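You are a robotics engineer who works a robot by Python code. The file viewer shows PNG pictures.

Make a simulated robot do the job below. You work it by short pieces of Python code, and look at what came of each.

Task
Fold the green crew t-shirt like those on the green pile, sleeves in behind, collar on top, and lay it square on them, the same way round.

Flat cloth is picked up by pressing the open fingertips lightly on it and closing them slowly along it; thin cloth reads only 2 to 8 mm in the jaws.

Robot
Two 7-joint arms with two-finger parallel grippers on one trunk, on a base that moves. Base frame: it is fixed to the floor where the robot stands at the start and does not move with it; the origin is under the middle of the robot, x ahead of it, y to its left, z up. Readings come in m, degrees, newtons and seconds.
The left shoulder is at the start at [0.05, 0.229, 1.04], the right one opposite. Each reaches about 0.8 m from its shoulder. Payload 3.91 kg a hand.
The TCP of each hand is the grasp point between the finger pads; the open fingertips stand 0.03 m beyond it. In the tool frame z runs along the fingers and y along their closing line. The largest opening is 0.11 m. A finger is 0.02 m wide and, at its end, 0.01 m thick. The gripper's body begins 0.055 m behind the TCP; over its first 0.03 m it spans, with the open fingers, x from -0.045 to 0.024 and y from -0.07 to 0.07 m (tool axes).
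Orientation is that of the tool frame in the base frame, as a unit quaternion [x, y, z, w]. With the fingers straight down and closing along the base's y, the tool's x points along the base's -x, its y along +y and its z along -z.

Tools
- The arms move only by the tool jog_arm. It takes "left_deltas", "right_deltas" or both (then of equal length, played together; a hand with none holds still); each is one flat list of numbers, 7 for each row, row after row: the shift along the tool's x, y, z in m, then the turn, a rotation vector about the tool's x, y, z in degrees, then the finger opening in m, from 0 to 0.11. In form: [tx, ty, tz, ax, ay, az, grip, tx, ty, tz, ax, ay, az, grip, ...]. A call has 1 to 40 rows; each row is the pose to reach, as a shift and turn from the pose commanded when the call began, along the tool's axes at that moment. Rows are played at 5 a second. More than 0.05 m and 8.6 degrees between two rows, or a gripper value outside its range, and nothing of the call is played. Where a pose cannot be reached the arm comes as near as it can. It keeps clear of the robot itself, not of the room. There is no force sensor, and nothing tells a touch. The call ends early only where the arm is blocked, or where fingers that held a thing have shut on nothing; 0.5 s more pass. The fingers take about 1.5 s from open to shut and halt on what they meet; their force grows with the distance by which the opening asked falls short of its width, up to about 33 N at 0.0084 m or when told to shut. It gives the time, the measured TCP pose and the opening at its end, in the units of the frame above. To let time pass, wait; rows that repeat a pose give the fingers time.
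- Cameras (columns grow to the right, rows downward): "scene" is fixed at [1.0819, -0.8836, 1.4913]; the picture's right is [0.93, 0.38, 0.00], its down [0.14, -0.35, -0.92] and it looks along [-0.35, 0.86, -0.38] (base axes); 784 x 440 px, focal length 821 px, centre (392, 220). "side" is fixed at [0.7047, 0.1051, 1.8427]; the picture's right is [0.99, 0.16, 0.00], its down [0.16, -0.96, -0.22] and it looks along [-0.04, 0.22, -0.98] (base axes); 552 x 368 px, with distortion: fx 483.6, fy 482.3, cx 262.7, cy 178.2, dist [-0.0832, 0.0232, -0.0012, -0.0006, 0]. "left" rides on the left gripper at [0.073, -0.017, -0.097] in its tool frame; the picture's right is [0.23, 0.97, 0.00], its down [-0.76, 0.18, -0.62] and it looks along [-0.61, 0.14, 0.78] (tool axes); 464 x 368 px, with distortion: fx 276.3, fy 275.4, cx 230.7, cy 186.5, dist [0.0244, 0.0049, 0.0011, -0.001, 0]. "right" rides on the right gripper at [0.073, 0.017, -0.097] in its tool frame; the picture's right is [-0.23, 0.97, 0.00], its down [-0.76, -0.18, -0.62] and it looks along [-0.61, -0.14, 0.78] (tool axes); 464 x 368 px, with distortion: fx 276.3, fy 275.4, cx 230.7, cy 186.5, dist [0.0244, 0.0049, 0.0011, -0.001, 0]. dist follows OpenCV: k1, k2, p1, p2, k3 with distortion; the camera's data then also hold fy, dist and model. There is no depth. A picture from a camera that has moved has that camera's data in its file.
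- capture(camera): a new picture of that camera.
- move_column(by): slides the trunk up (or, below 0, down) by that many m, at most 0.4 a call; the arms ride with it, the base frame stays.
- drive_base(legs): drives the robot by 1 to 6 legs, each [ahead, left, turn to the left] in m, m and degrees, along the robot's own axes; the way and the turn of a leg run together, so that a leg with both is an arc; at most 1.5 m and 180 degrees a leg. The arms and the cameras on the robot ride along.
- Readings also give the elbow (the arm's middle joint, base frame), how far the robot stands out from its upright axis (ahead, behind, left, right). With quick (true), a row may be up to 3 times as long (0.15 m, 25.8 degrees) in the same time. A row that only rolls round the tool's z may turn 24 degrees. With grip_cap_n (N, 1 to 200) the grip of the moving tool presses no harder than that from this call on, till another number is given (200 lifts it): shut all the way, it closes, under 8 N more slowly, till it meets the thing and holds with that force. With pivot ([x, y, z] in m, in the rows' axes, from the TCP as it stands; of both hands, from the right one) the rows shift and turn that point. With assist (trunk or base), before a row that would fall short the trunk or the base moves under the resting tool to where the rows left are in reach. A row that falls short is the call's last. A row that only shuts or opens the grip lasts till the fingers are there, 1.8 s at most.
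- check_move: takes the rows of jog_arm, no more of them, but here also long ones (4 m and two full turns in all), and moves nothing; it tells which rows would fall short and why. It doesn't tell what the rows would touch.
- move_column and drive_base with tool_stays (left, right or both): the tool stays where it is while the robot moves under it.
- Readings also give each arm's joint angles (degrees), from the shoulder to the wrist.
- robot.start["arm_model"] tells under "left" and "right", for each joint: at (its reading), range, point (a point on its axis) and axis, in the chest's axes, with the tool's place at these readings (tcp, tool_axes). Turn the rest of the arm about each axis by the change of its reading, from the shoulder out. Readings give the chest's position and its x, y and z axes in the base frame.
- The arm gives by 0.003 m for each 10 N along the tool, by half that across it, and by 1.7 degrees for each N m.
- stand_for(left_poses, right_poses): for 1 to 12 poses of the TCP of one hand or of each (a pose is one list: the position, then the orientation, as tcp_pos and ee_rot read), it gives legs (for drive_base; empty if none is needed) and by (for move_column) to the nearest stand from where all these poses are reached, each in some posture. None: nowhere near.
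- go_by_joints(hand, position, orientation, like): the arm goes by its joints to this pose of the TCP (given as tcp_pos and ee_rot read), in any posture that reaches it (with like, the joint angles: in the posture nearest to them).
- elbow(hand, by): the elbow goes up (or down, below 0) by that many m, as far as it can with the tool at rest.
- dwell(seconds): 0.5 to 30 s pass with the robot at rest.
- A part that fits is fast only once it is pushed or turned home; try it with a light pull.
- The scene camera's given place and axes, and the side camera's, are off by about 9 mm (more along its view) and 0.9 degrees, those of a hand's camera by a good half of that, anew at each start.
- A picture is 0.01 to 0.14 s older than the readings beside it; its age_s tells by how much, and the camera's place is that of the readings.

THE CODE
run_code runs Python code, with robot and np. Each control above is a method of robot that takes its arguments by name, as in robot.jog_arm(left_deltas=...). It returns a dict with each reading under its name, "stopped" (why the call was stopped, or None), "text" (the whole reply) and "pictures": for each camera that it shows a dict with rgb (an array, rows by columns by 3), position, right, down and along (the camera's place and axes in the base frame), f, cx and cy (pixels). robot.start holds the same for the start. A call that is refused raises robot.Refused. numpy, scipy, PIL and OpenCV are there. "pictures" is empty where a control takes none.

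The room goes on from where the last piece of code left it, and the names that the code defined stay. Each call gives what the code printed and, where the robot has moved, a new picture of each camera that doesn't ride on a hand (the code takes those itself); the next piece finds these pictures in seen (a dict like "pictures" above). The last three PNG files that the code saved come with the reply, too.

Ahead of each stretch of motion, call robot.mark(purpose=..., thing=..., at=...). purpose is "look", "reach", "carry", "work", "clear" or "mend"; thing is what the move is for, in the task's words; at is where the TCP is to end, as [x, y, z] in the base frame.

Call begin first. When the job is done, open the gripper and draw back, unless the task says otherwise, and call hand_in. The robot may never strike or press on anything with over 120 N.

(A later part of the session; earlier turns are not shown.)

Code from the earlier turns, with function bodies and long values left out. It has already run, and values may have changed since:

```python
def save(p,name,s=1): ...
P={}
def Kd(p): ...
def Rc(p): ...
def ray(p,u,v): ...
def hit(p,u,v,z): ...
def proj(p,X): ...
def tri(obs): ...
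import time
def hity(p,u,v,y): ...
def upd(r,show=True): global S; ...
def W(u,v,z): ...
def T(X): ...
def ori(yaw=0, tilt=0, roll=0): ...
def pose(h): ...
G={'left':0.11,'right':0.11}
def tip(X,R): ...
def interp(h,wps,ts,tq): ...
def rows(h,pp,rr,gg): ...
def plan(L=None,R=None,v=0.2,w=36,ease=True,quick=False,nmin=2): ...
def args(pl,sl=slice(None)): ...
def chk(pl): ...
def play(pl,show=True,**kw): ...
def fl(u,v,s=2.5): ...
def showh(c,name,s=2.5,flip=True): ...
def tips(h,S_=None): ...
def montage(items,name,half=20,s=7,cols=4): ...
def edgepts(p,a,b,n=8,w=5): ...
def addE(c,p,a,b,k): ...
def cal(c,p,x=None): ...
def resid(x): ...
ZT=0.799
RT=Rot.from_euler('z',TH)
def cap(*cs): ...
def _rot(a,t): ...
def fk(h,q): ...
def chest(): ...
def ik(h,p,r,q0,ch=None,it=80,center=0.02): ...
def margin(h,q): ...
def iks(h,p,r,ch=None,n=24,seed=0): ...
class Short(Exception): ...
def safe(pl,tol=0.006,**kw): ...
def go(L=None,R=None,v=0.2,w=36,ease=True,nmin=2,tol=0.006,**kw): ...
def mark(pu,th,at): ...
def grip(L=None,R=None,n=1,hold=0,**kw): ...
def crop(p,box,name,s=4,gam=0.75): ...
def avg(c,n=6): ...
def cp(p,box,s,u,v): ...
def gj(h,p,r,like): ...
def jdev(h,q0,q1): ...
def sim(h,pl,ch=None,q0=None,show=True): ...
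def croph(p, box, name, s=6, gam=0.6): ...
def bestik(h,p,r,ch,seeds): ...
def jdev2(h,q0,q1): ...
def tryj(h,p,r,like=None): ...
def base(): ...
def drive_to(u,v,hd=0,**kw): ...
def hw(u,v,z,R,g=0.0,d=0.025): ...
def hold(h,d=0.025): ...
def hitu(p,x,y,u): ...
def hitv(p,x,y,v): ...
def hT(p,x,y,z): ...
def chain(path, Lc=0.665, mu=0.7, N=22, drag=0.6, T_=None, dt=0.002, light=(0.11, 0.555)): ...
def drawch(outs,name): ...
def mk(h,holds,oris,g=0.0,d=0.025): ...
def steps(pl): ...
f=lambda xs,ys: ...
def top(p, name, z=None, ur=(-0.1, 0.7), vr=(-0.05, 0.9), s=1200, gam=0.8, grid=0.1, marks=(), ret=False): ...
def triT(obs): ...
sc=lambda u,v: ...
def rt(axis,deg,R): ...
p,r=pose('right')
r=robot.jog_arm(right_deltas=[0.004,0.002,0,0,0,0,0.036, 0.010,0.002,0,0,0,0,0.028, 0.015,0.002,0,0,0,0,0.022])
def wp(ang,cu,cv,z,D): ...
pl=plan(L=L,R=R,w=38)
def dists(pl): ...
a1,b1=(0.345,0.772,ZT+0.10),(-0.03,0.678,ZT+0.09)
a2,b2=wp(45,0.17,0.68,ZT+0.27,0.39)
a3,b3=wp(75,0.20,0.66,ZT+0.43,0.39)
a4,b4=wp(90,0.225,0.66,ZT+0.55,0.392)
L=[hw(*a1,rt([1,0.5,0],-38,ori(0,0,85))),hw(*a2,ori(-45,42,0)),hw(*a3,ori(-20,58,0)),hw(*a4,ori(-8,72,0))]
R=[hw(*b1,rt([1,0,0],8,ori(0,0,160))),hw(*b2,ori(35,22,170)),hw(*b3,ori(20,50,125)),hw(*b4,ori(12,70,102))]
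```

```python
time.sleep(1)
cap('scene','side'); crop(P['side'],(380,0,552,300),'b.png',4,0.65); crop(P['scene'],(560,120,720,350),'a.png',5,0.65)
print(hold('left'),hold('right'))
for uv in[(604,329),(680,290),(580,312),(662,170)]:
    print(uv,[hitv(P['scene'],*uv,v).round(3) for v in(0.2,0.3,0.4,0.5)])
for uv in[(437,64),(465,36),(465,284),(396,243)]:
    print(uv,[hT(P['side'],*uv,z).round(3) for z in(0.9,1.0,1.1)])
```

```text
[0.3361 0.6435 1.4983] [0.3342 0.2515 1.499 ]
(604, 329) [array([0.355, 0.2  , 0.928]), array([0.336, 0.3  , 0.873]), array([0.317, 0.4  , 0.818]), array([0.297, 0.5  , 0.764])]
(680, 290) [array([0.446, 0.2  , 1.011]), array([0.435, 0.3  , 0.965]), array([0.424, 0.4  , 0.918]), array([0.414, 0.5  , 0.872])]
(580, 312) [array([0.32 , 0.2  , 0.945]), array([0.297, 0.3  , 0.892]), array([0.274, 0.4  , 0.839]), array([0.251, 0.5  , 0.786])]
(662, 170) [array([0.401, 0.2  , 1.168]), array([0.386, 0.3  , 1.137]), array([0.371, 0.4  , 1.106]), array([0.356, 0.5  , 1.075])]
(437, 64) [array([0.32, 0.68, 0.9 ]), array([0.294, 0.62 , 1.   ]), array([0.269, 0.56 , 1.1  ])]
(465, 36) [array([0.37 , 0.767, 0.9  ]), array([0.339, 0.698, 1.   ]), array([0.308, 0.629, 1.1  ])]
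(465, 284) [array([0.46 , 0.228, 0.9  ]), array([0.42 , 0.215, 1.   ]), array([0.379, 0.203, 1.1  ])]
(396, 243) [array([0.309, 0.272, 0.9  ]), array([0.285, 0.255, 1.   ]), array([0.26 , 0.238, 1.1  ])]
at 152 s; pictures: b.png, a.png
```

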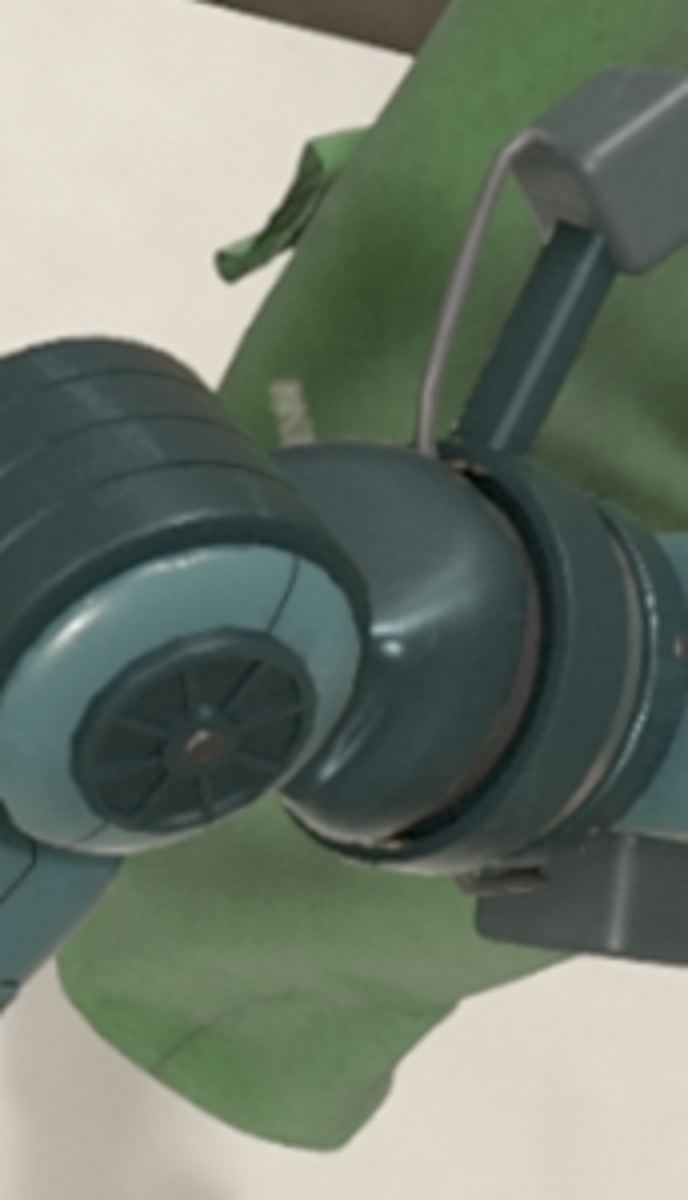

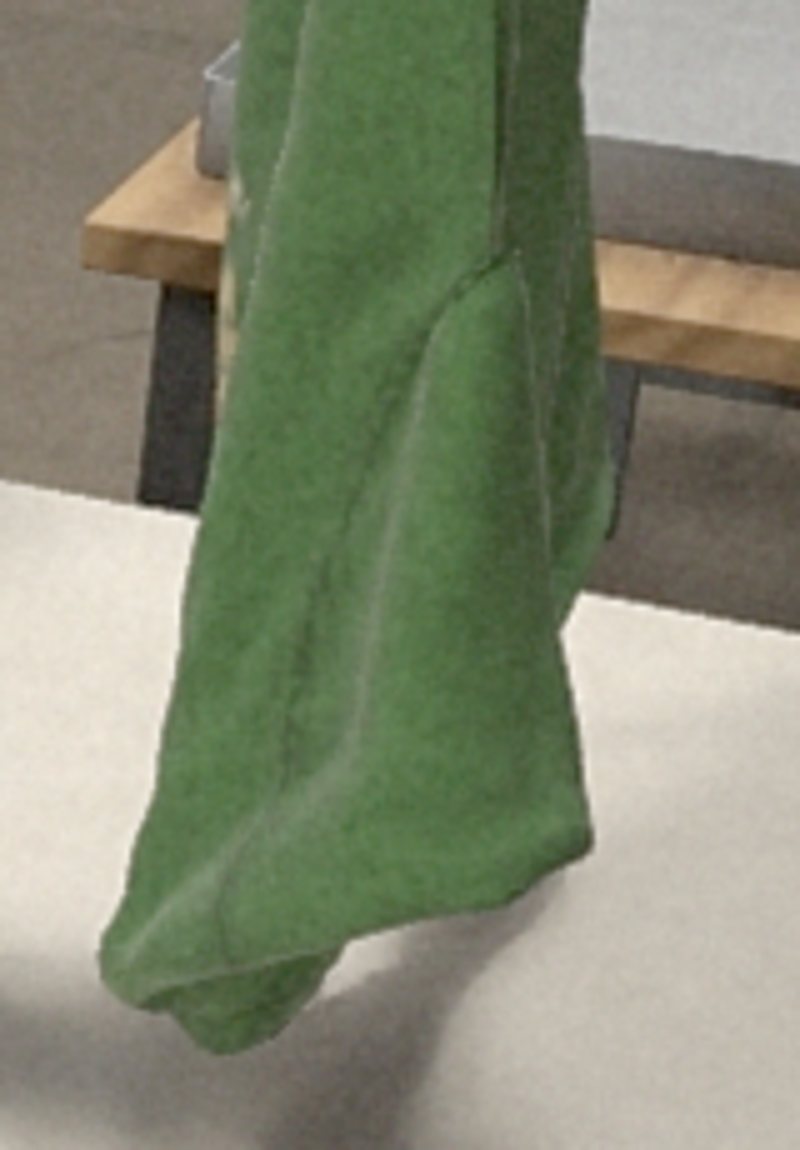

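```python
pa=[(0.335,0.70),(0.365,0.70),(0.41,0.703),(0.457,0.705),(0.504,0.70),(0.547,0.688),(0.572,0.655),(0.575,0.612),(0.562,0.572),(0.54,0.538),(0.512,0.508),(0.48,0.48),(0.447,0.452),(0.414,0.424),(0.381,0.396),(0.348,0.368),(0.316,0.339),(0.284,0.31),(0.252,0.28),(0.221,0.249),(0.19,0.217),(0.16,0.185),(0.135,0.158),(0.12,0.142)]
pb=[(0.335,0.70),(0.38,0.70),(0.428,0.703),(0.476,0.705),(0.523,0.70),(0.563,0.678),(0.575,0.635),(0.572,0.592),(0.558,0.555),(0.538,0.525),(0.512,0.498),(0.48,0.472),(0.447,0.446),(0.414,0.42),(0.381,0.394),(0.348,0.368),(0.316,0.339),(0.284,0.31),(0.252,0.28),(0.221,0.249),(0.19,0.217),(0.16,0.185),(0.135,0.158),(0.12,0.142)]
outs=[chain(p_,Lc=0.635,mu=m,light=(-1,0.60),drag=d) for p_ in(pa,pb) for m,d in((0.22,0.5),(0.35,1.0))]
for o in outs: print([float(round(x[-1,0],2)) for x in o])
drawch(outs,'a.png')
```

```text
[0.34, 0.33, 0.33, 0.36, 0.46, 0.55, 0.6, 0.64, 0.65, 0.64, 0.64, 0.64, 0.64, 0.64, 0.64, 0.64, 0.64, 0.64, 0.64, 0.64, 0.64, 0.64, 0.64, 0.63, 0.63, 0.63, 0.63, 0.63, 0.63]
[0.34, 0.33, 0.33, 0.36, 0.45, 0.53, 0.59, 0.62, 0.64, 0.65, 0.65, 0.65, 0.65, 0.65, 0.65, 0.65, 0.65, 0.65, 0.65, 0.65, 0.65, 0.65, 0.65, 0.64, 0.64, 0.64, 0.64, 0.64, 0.64]
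[0.34, 0.33, 0.33, 0.37, 0.5, 0.58, 0.63, 0.64, 0.64, 0.63, 0.63, 0.63, 0.63, 0.63, 0.63, 0.63, 0.63, 0.63, 0.63, 0.63, 0.63, 0.63, 0.63, 0.63, 0.63, 0.62, 0.62, 0.62, 0.62]
[0.34, 0.33, 0.33, 0.37, 0.49, 0.56, 0.61, 0.64, 0.66, 0.65, 0.65, 0.65, 0.65, 0.65, 0.65, 0.65, 0.65, 0.65, 0.65, 0.65, 0.65, 0.65, 0.65, 0.64, 0.64, 0.64, 0.64, 0.64, 0.64]
at 152 s; pictures: a.png
```

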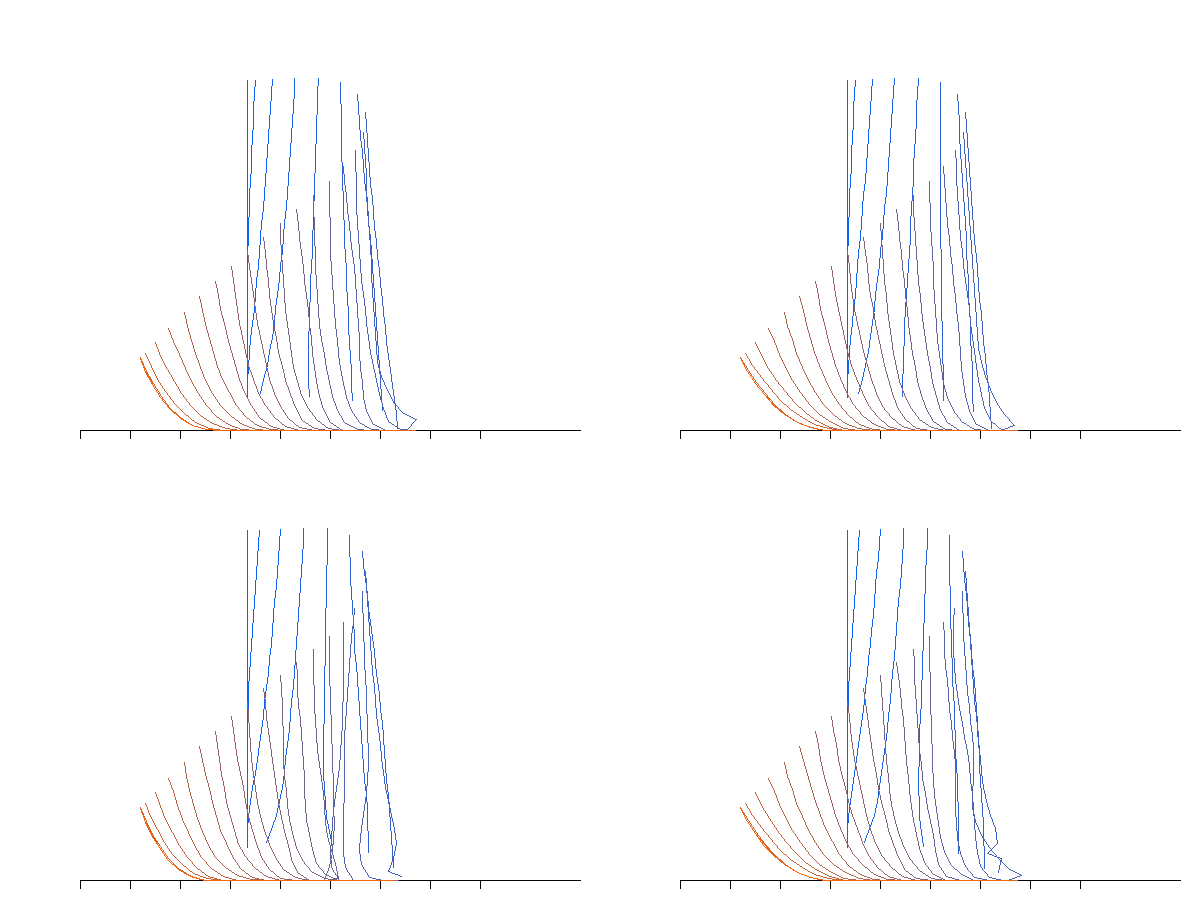

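```python
pr=np.array([(0.365,0.70),(0.41,0.703),(0.457,0.705),(0.504,0.70),(0.546,0.688),(0.570,0.657),(0.570,0.615),(0.553,0.578),(0.526,0.546),(0.494,0.517),(0.46,0.49),(0.426,0.462),(0.393,0.434),(0.361,0.405),(0.33,0.375),(0.30,0.345),(0.271,0.314),(0.243,0.283),(0.216,0.252),(0.19,0.222),(0.17,0.198),(0.16,0.186)])
ii=np.arange(len(pr)); f=lambda xs,ys:np.interp(ii,xs,ys)
vc=f([5,12,14,21],[0.4475,0.375,0.375,0.425]); D=f([-1,4],[0.392,0.402])
HL=[(u,v+d/2,ZT+h) for (u,h),v,d in zip(pr,vc,D)]; HR=[(u,v-d/2,ZT+h) for (u,h),v,d in zip(pr,vc,D)]
oL=[ori(a,b,0) for a,b in zip(f([-1,4,21],[-8,-4,-10]),f([-1,4,7,21],[72,92,90,28]))]
oR=[ori(a,b,c_) for a,b,c_ in zip(f([-1,4,21],[12,4,10]),f([-1,4,7,21],[70,92,90,28]),f([-1,4,21],[102,92,100]))]
pl={'left':mk('left',HL,oL),'right':mk('right',HR,oR)}; steps(pl); chk(pl); sim('left',pl); sim('right',pl);
```

```text
left max step 0.0473 4.4
right max step 0.0473 5.1
check 22 rows: every row is in reach
0 [133.  47. -95.  98.  66. -60.  55.] 0.0 0.0 [0.7  0.89 1.43]
4 [107.  28. -80.  61.  34. -37.  53.] 0.0 0.0 [0.79 0.79 1.36]
8 [ 89.  33. -73.  79.  20. -45.  62.] 0.0 0.0 [0.8  0.82 1.28]
12 [ 81.  40. -72. 111.  27. -70.  66.] 0.0 0.0 [0.77 0.85 1.24]
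16 [ 73.  50. -77. 131.  34. -80.  72.] 0.0 0.0 [0.74 0.9  1.22]
20 [ 60.  58. -83. 138.  35. -79.  73.] 0.0 0.0 [0.69 0.93 1.19]
21 [ 60.  59. -83. 137.  39. -78.  71.] 0.0 0.0 [0.69 0.93 1.19]
0 [ 109.   44.  -61.   96. -121.   74.  -39.] 0.0 0.0 [0.66 0.01 1.36]
4 [ 108.   29.  -82.   61. -145.   36.  -33.] 0.0 0.0 [0.72 0.08 1.37]
8 [  92.   41.  -78.   79. -154.   37.  -25.] 0.0 0.0 [0.69 0.02 1.29]
12 [  83.   64.  -75.  111. -140.   50.  -29.] 0.0 0.0 [ 0.59 -0.05  1.27]
16 [  71.   74.  -75.  131. -138.   59.  -23.] 0.0 0.0 [ 0.53 -0.07  1.25]
20 [  56.   72.  -78.  139. -142.   68.  -16.] 0.0 0.0 [ 0.53 -0.06  1.22]
21 [  56.   69.  -78.  138. -138.   71.  -17.] 0.0 0.0 [ 0.54 -0.06  1.21]
at 152 s; pictures: scene, side
```

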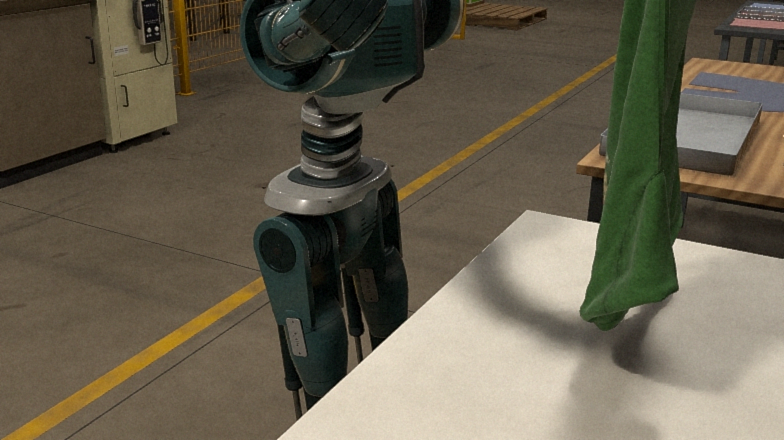

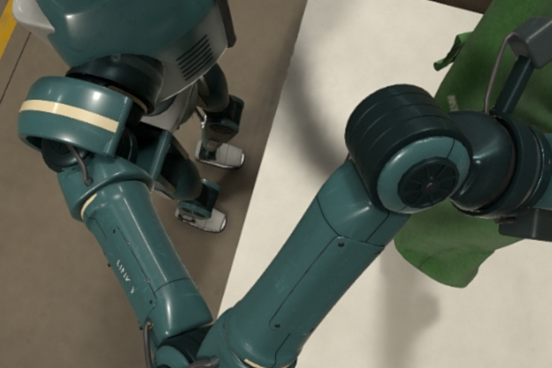

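```python
mark('work','green crew t-shirt (lay it flat, print down)',pl['right'][0][-1])
safe(pl,tol=0.015)
cap('scene','side','left','right'); top(P['side'],'a.png',ur=(-0.1,0.75)); crop(P['scene'],(440,150,784,440),'b.png',3.4)
```

```text
t 156.7 stopped None base [0.4373, 0.4674, -5.9] chest [0.4382, 0.4695, 1.279] out [0.4, 0.3, 0.54, 0.57]
  left [0.8271, 0.6097, 1.0065] [0.131, 0.961, -0.034, 0.239] open 0.0043 q [97.1, 53.4, -124.0, 137.3, 41.0, -64.2, 89.0] el [0.732, 0.9099, 1.2931]
  right [0.7861, 0.2063, 1.0069] [0.721, 0.65, 0.191, 0.149] open 0.0036 q [54.2, 69.3, -77.2, 137.9, -138.7, 71.3, -16.4] el [0.542, -0.0559, 1.208]
  err left [-0.0004 -0.0004 -0.0006] 0.2 T [0.1481 0.6276 1.0065]
  err right [-0.0009  0.0003 -0.0002] 0.2 T [0.1476 0.2221 1.0069]
   ["left joints allow a turn about the tool's z of: [280.0, -100.0]", "right joints allow a turn about the tool's z of: [240.0, -160.0]"]
at 157 s; pictures: scene, side, a.png, b.png
```

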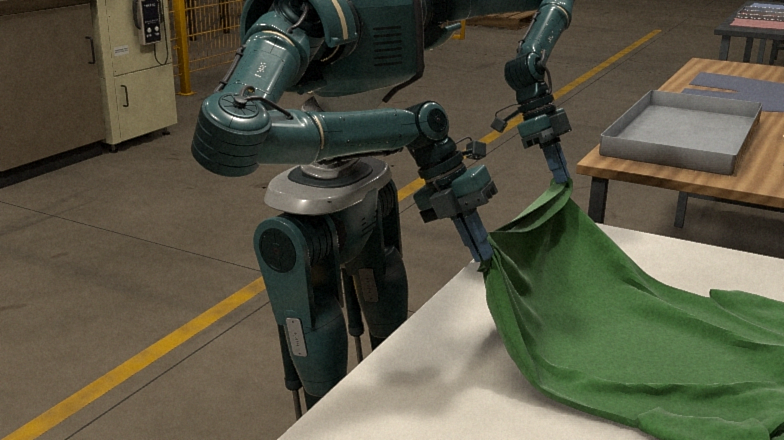

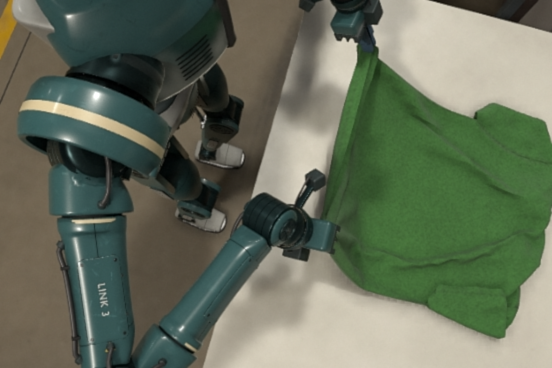

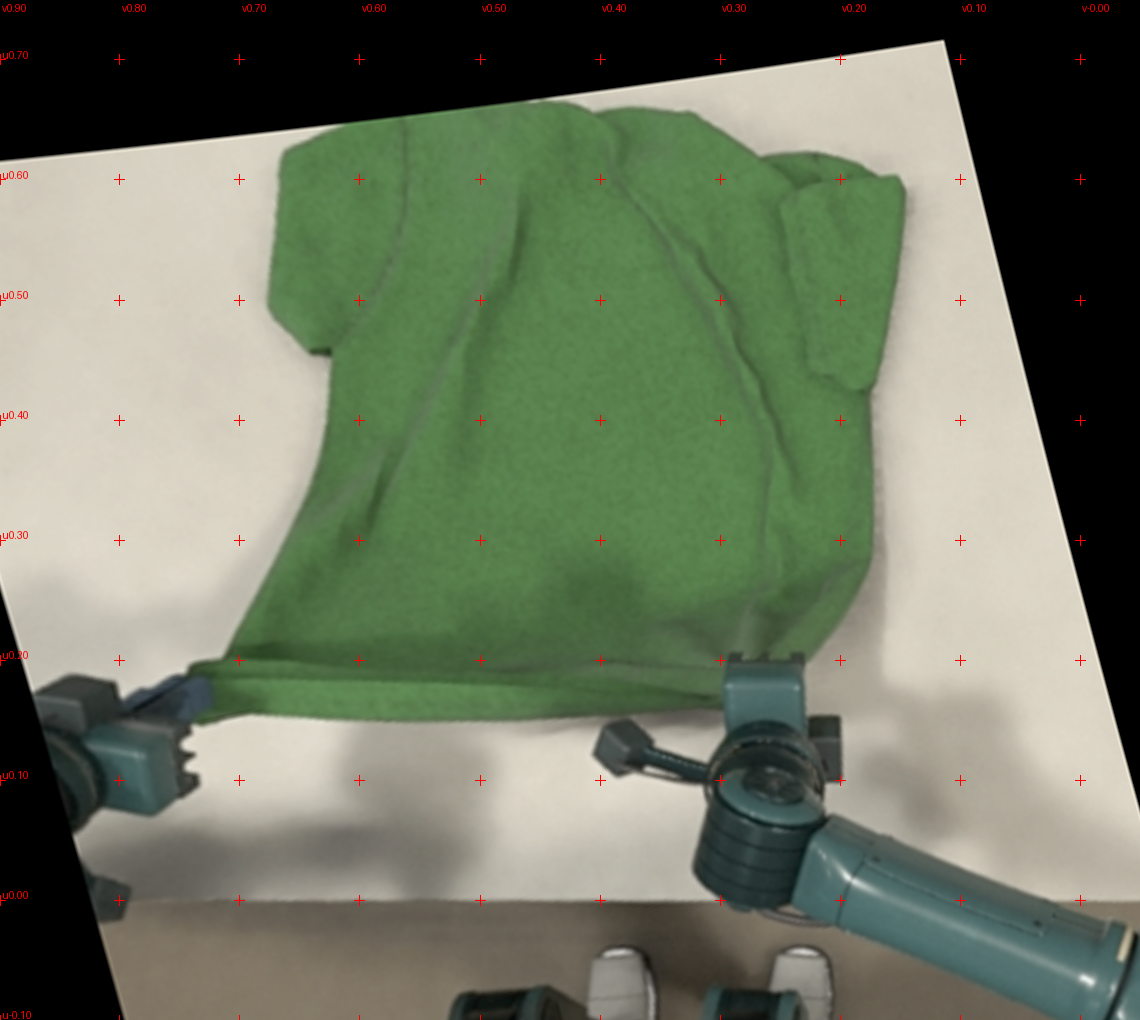

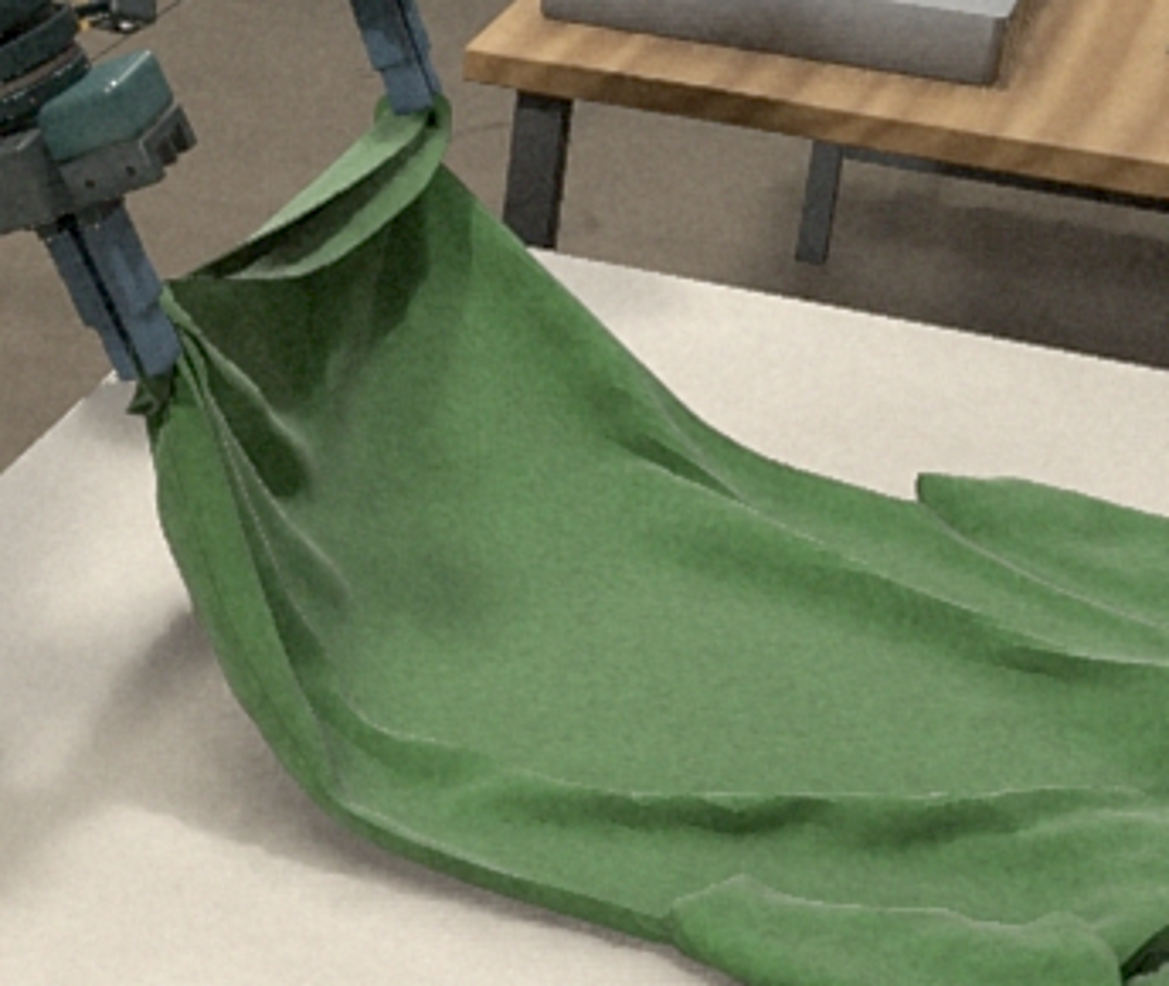

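```python
mark('work','green crew t-shirt (lay it flat, print down)',W(-0.03,0.2,ZT+0.06))
drive_to(-0.345,0.41,0,tool_stays='both')
L=[hw(0.09,0.617,ZT+0.125,ori(-10,28,0)),hw(0.02,0.611,ZT+0.065,ori(-10,26,0)),hw(-0.025,0.608,ZT+0.04,ori(-10,24,0))]
R=[hw(0.09,0.212,ZT+0.125,ori(10,28,100)),hw(0.02,0.204,ZT+0.065,ori(10,26,100)),hw(-0.025,0.200,ZT+0.04,ori(10,24,100))]
go(L=L,R=R,v=0.14,tol=0.012)
avg('side',3); avg('scene',3); cap('left','right'); top(P['side'],'a.png',ur=(-0.1,0.75)); crop(P['scene'],(380,190,784,440),'b.png',3); showh('left','l.png',2)
```

```text
t 160.7 stopped None base [0.3173, 0.4413, -5.7] chest [0.3166, 0.4428, 1.2778] out [0.52, 0.3, 0.53, 0.52]
  left [0.8293, 0.6105, 1.0076] [0.131, 0.961, -0.033, 0.24] open 0.0043 q [100.1, 51.2, -122.5, 112.9, 57.9, -49.9, 66.6] el [0.617, 0.8751, 1.3041]
  right [0.7886, 0.2072, 1.0072] [0.72, 0.65, 0.192, 0.148] open 0.0036 q [62.4, 50.3, -76.1, 113.0, -131.4, 72.2, -25.5] el [0.5119, -0.0341, 1.184]
base now (array([-0.3432,  0.4106,  1.2778]), np.float64(0.07128868788777713))
t 163.1 stopped None base [0.3172, 0.4412, -5.7] chest [0.3167, 0.443, 1.2779] out [0.34, 0.3, 0.54, 0.55]
  left [0.6424, 0.6096, 0.8614] [0.133, 0.969, -0.03, 0.208] open 0.0043 q [68.1, 53.3, -126.0, 128.0, 13.3, -60.7, 96.3] el [0.5908, 0.8861, 1.193]
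  right [0.6036, 0.2012, 0.8633] [0.726, 0.656, 0.164, 0.122] open 0.0036 q [23.6, 61.0, -74.3, 128.0, -163.8, 64.5, -12.7] el [0.3899, -0.0578, 1.127]
  err left [-0.0007 -0.0006 -0.0004] 0.3 T [-0.0357  0.6091  0.8614]
  err right [0.0015 0.0005 0.0015] 0.6 T [-0.0335  0.1988  0.8633]
   ["left joints allow a turn about the tool's z of: [280.0, -180.0]", "right joints allow a turn about the tool's z of: [0.0, 0.0]"]
at 164 s; pictures: scene, side, a.png, b.png, l.png
```

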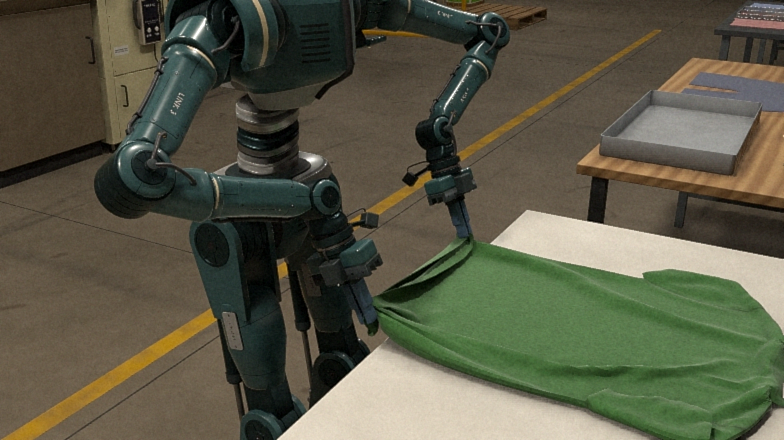

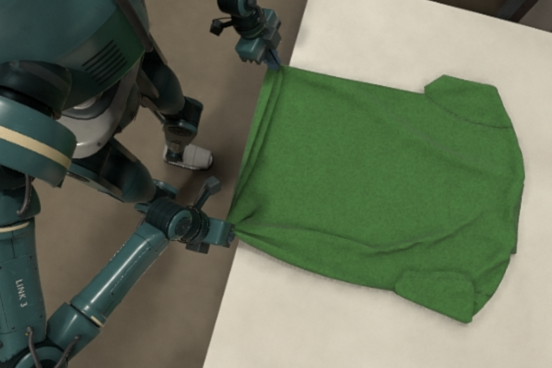

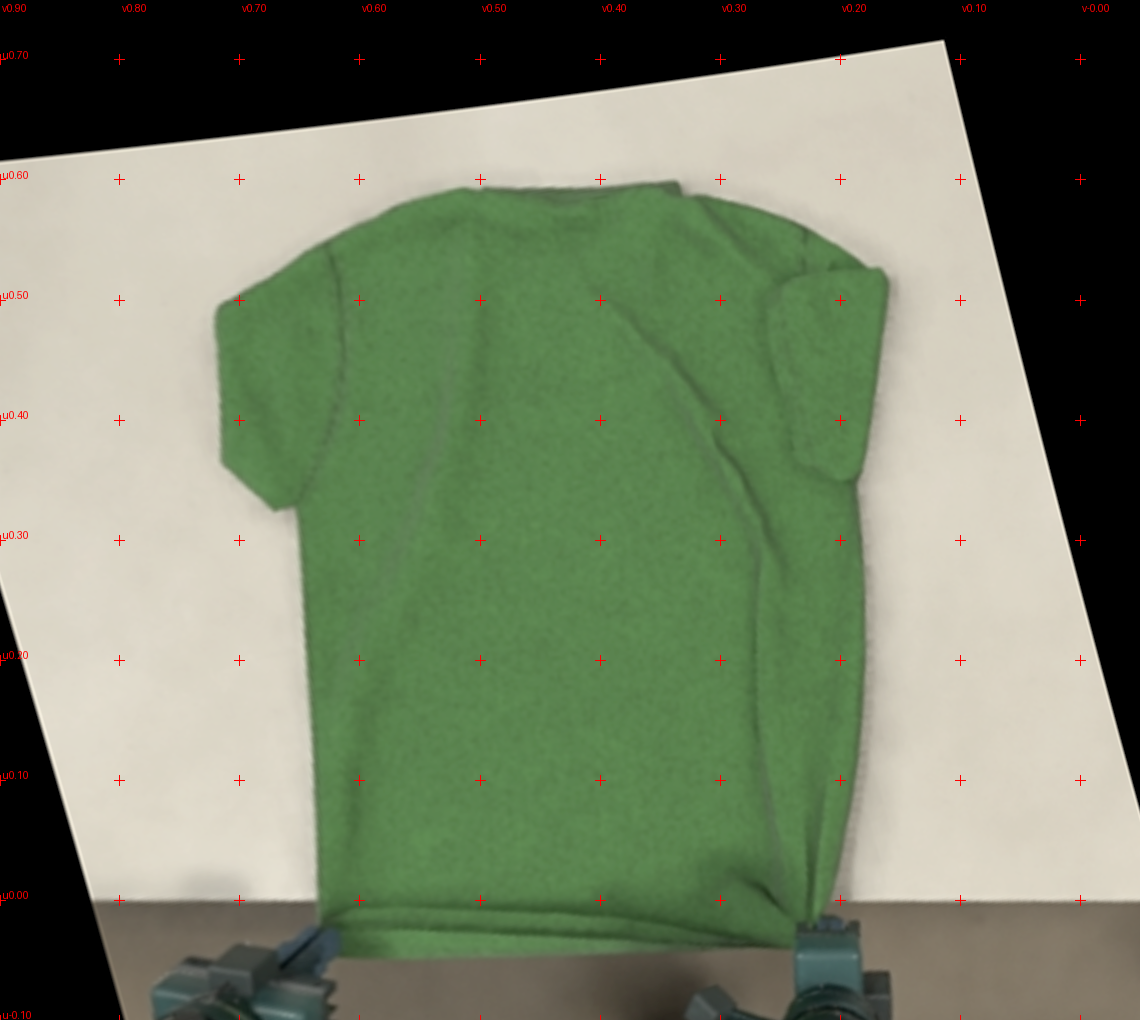

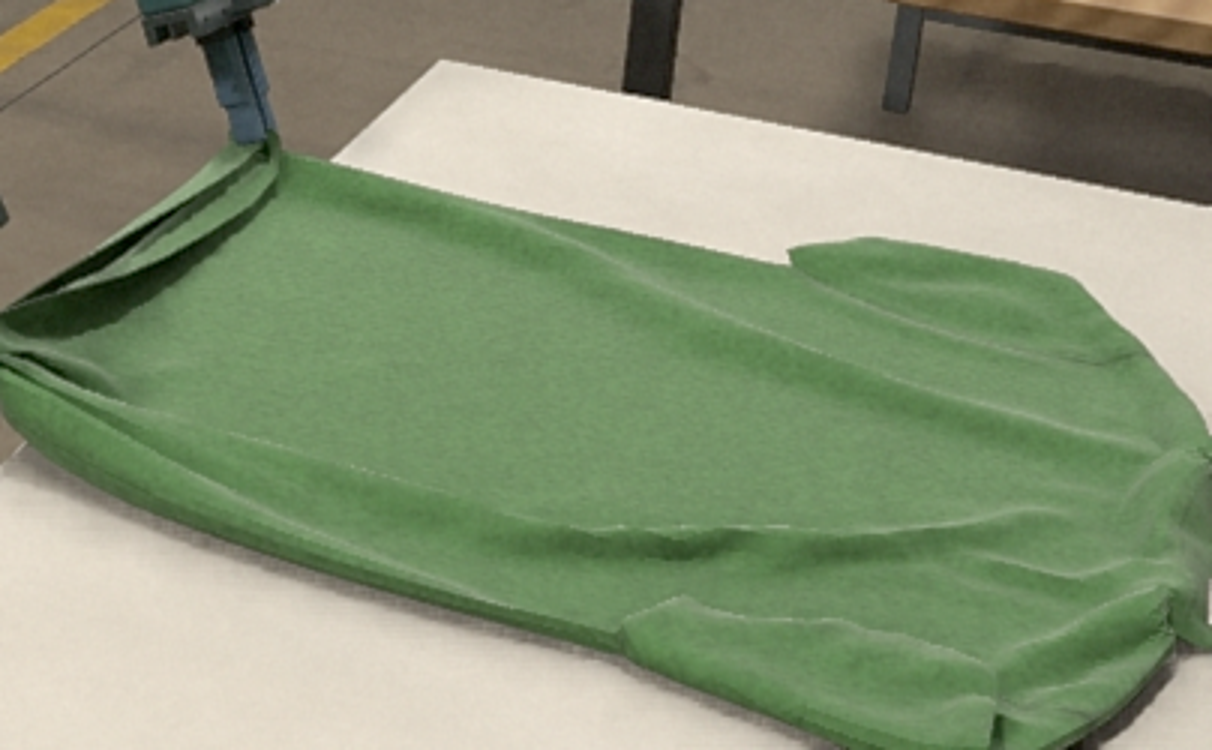

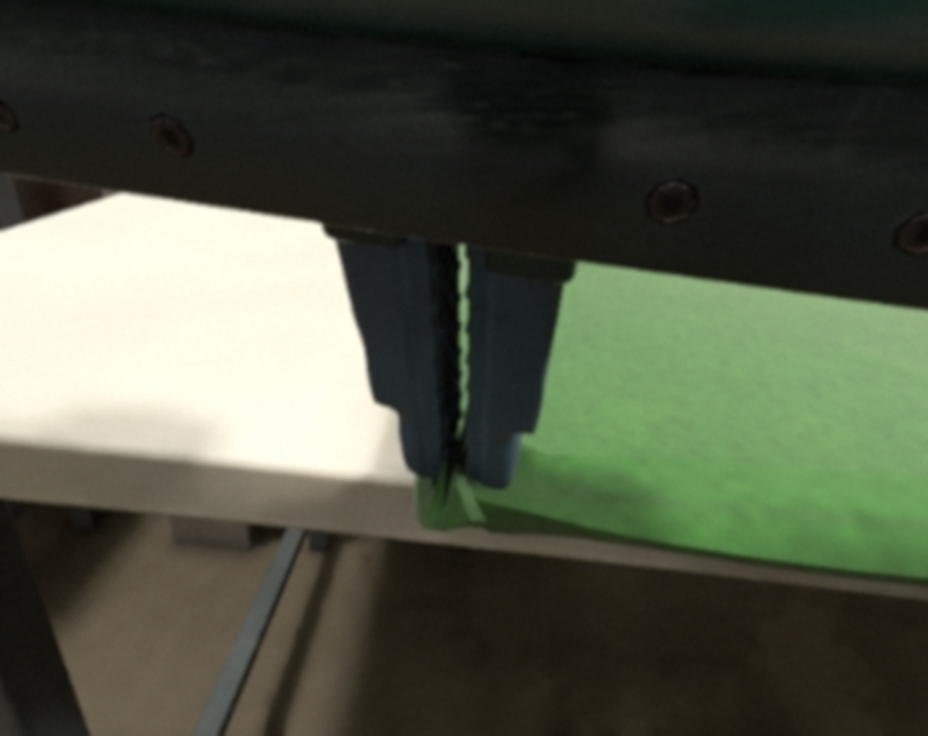

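```python
L=[hw(-0.018,0.575,ZT+0.08,rt([1,0,0],-4,ori(-6,18,0))),hw(-0.005,0.52,ZT+0.078,rt([1,0,0],-10,ori(-3,14,0))),hw(0.003,0.478,ZT+0.04,rt([1,0,0],-16,ori(0,12,0)))]
R=[hw(-0.018,0.233,ZT+0.08,rt([1,0,0],4,ori(6,16,70))),hw(-0.005,0.288,ZT+0.078,rt([1,0,0],10,ori(3,13,38))),hw(0.003,0.330,ZT+0.04,rt([1,0,0],16,ori(0,12,5)))]
pl=plan(L=L,R=R,v=0.1,w=38); chk(pl); sim('right',pl);
```

```text
check 12 rows: every row is in reach
0 [  25.   61.  -74.  129. -161.   66.  -18.] 0.0 0.0 [ 0.39 -0.06  1.13]
4 [  42.   55.  -82.  129. -145.   72.  -47.] 0.0 0.0 [ 0.45 -0.04  1.13]
8 [  50.   46.  -90.  122. -141.   66.  -74.] 0.0 0.0 [ 0.5  -0.01  1.13]
11 [  49.   42.  -93.  116. -142.   60.  -90.] 0.0 0.0 [0.51 0.   1.12]
at 164 s; pictures: scene, side
```

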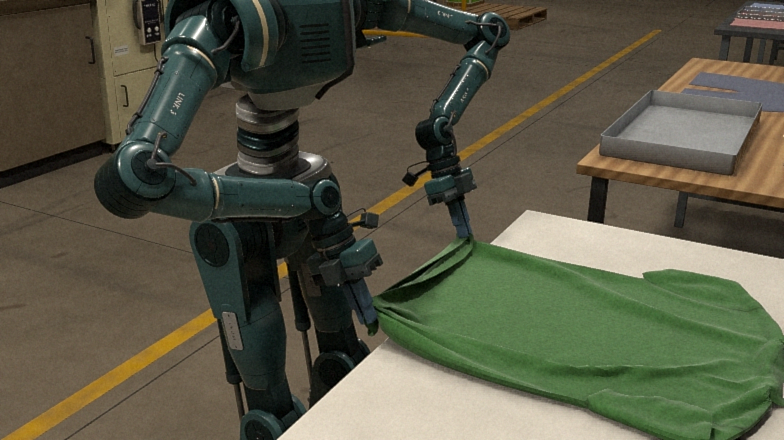

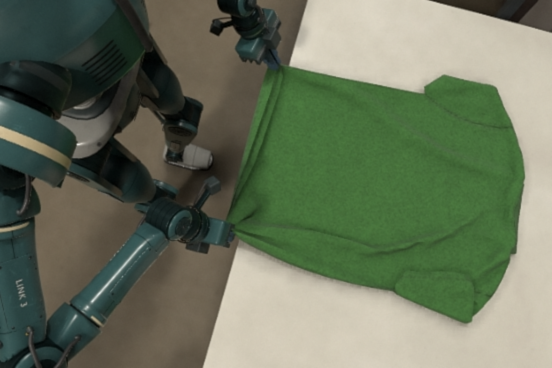

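```python
cap('side','scene','left','right')
top(P['side'],'t.png',ZT+0.005,(-0.12,0.68),(0.0,0.85))
save(P['scene'],'sc.png') if False else None
print(hold('left'),hold('right'),base(),chest())
```

```text
[-0.0256  0.6072  0.8386] [-0.0237  0.2008  0.8404] (array([-0.3431,  0.4108,  1.2779]), np.float64(0.07128874414817467)) (array([0.3167, 0.443 , 1.2779]), Rotation.from_matrix(array([[ 0.9951,  0.0986,  0.0002],
                            [-0.0986,  0.9951,  0.0001],
                            [-0.0002, -0.0001,  1.    ]])))
at 164 s; pictures: t.png
```

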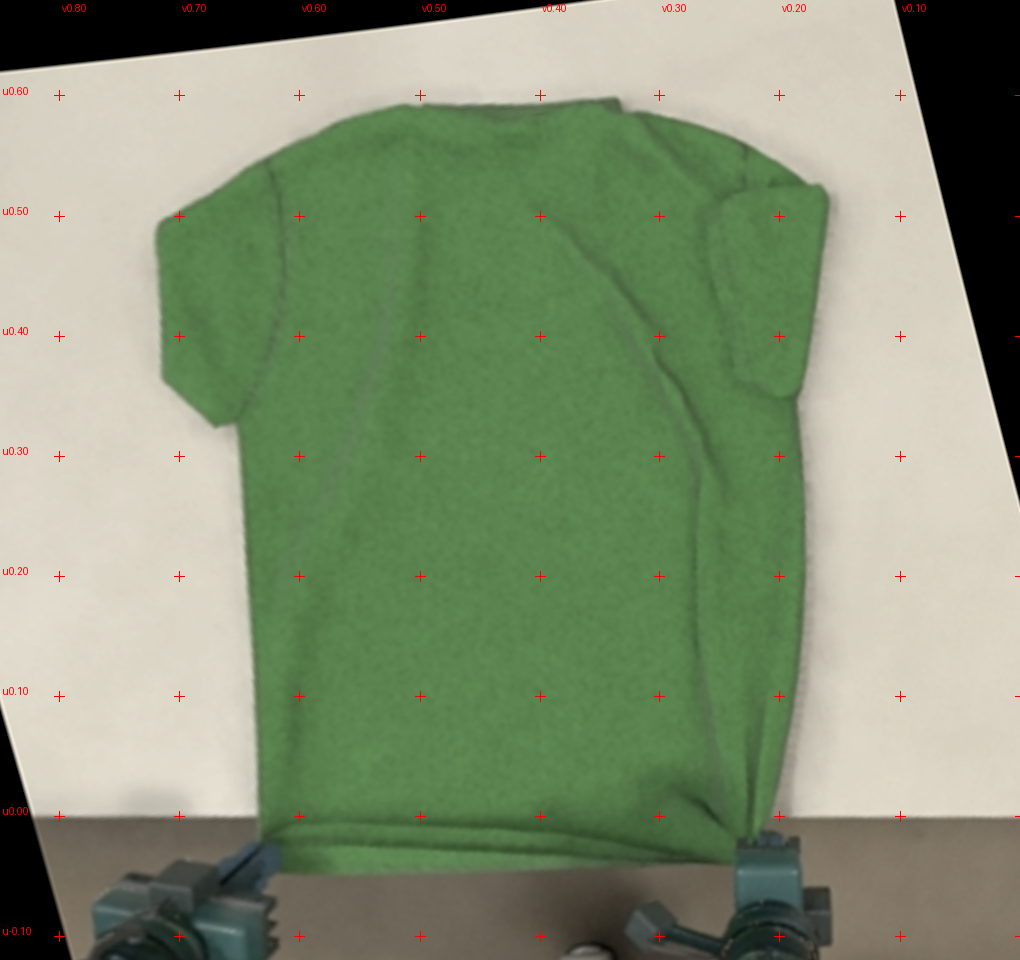

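```python
for h in pl:
    pp,rr,gg=pl[h]
    print(h)
    for i in range(len(pp)):
        print(i,T(pp[i]+rr[i].apply([0,0,0.025])).round(3),(RT.inv()*rr[i]).apply([0,0,1]).round(2),(RT.inv()*rr[i]).apply([0,1,0]).round(2),gg[i])
showh('left','l.png',2);showh('right','r.png',2);save(P['scene'],'sc.png',1.5)
```

```text
left
0 [-0.025  0.603  0.848] [ 0.39 -0.08 -0.92] [ 0.16  0.99 -0.01] 0.0
1 [-0.023  0.594  0.864] [ 0.36 -0.08 -0.93] [ 0.14  0.99 -0.03] 0.0
2 [-0.02   0.584  0.876] [ 0.33 -0.09 -0.94] [ 0.12  0.99 -0.05] 0.0
3 [-0.017  0.572  0.879] [ 0.3  -0.1  -0.95] [ 0.1   0.99 -0.08] 0.0
4 [-0.014  0.557  0.879] [ 0.28 -0.13 -0.95] [ 0.09  0.99 -0.11] 0.0
5 [-0.01   0.541  0.878] [ 0.27 -0.15 -0.95] [ 0.07  0.99 -0.13] 0.0
6 [-0.006  0.525  0.877] [ 0.25 -0.17 -0.95] [ 0.06  0.98 -0.16] 0.0
7 [-0.003  0.512  0.875] [ 0.24 -0.2  -0.95] [ 0.04  0.98 -0.19] 0.0
8 [-0.001  0.5    0.867] [ 0.23 -0.22 -0.95] [ 0.03  0.98 -0.22] 0.0
9 [0.001 0.488 0.854] [ 0.22 -0.24 -0.95] [ 0.02  0.97 -0.25] 0.0
10 [0.003 0.481 0.844] [ 0.21 -0.26 -0.94] [ 0.01  0.96 -0.27] 0.0
11 [0.003 0.478 0.839] [ 0.21 -0.27 -0.94] [-0.    0.96 -0.28] 0.0
right
0 [-0.023  0.205  0.849] [ 0.38  0.08 -0.92] [0.92 0.05 0.38] 0.0
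1 [-0.022  0.214  0.865] [ 0.34  0.09 -0.94] [0.92 0.18 0.35] 0.0
2 [-0.02   0.224  0.876] [ 0.3   0.1  -0.95] [0.89 0.32 0.32] 0.0
3 [-0.017  0.236  0.879] [ 0.27  0.1  -0.96] [0.85 0.44 0.29] 0.0
4 [-0.014  0.251  0.879] [ 0.26  0.13 -0.96] [0.78 0.56 0.29] 0.0
5 [-0.01   0.267  0.878] [ 0.25  0.15 -0.96] [0.69 0.66 0.28] 0.0
6 [-0.006  0.283  0.877] [ 0.23  0.17 -0.96] [0.6  0.75 0.28] 0.0
7 [-0.003  0.296  0.875] [ 0.23  0.2  -0.95] [0.48 0.83 0.28] 0.0
8 [-0.001  0.308  0.867] [ 0.22  0.22 -0.95] [0.36 0.89 0.29] 0.0
9 [0.001 0.32  0.854] [ 0.22  0.25 -0.94] [0.23 0.93 0.29] 0.0
10 [0.003 0.327 0.844] [ 0.21  0.26 -0.94] [0.13 0.95 0.29] 0.0
11 [0.003 0.33  0.839] [ 0.21  0.27 -0.94] [0.09 0.95 0.29] 0.0
at 164 s; pictures: l.png, r.png, sc.png
```

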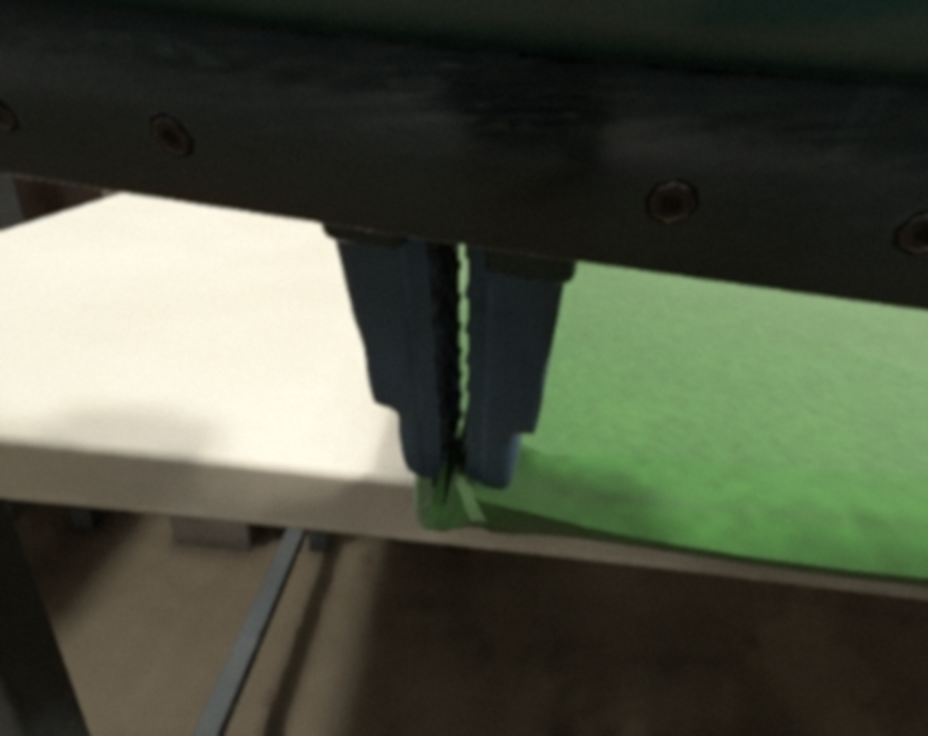

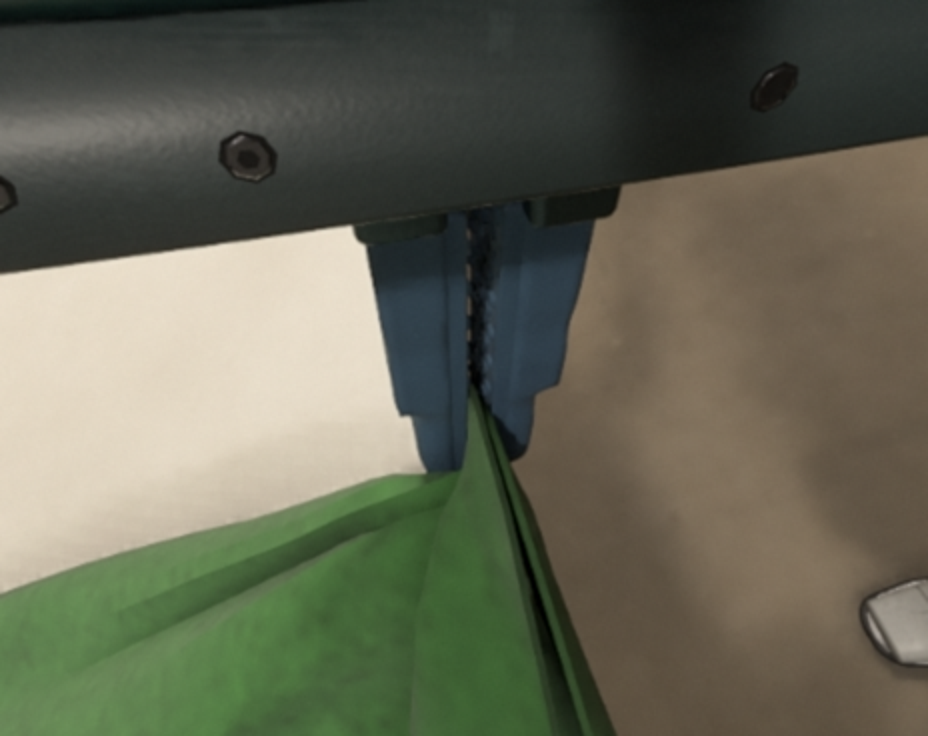

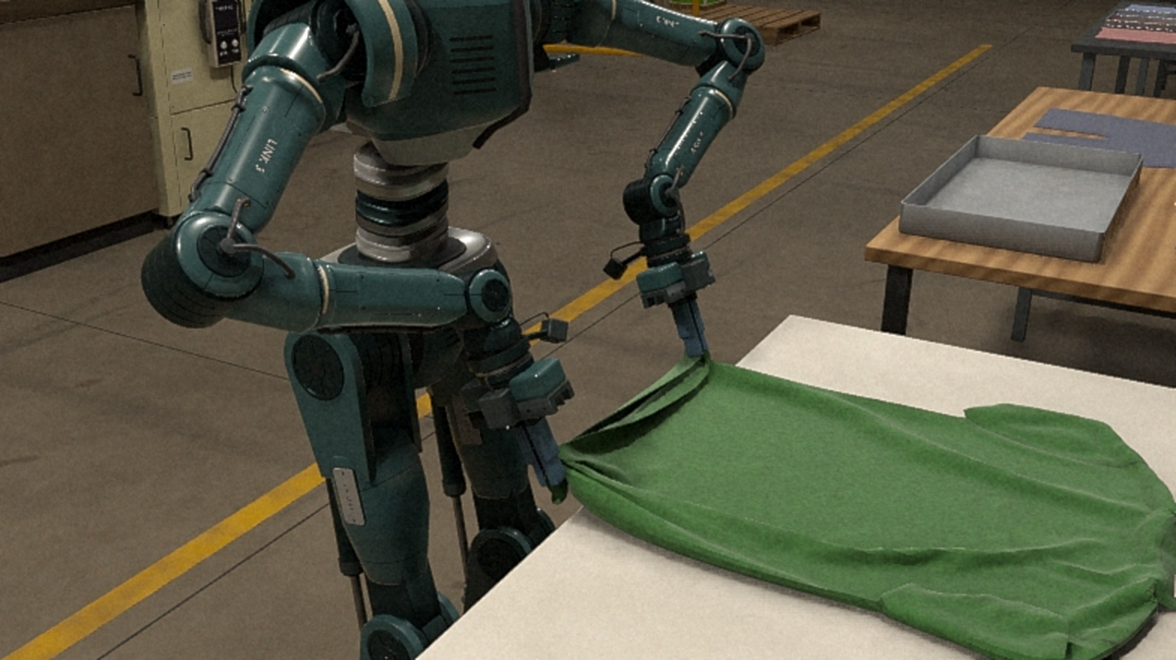

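```python
mark('work','green t-shirt: fold the sides in at the hem',W(0.003,0.478,ZT+0.06))
safe(pl,tol=0.012)
cap('side','scene','left','right')
top(P['side'],'t.png',ZT+0.005,(-0.12,0.68),(0.0,0.85))
crop(P['scene'],(300,180,784,440),'sc.png',2.5)
```

```text
t 166.5 stopped None base [0.3172, 0.4412, -5.7] chest [0.3164, 0.443, 1.2777] out [0.37, 0.3, 0.46, 0.48]
  left [0.6635, 0.4826, 0.8625] [0.034, 0.985, -0.144, 0.093] open 0.0043 q [67.8, 36.0, -114.1, 115.0, 40.3, -51.6, 99.9] el [0.6431, 0.809, 1.171]
  right [0.6455, 0.3223, 0.8606] [0.107, 0.979, 0.135, 0.107] open 0.0036 q [46.1, 41.9, -89.8, 116.2, -142.9, 61.9, -91.3] el [0.5, 0.0012, 1.1081]
  err left [ 0.0002  0.0001 -0.    ] 0.4 T [-0.002   0.4848  0.8625]
  err right [-0.0017  0.0004 -0.0019] 0.4 T [-0.0039  0.3235  0.8606]
   ["left joints allow a turn about the tool's z of: [310.0, -140.0]", "right joints allow a turn about the tool's z of: [310.0, -130.0]"]
at 167 s; pictures: scene, side, t.png, sc.png
```

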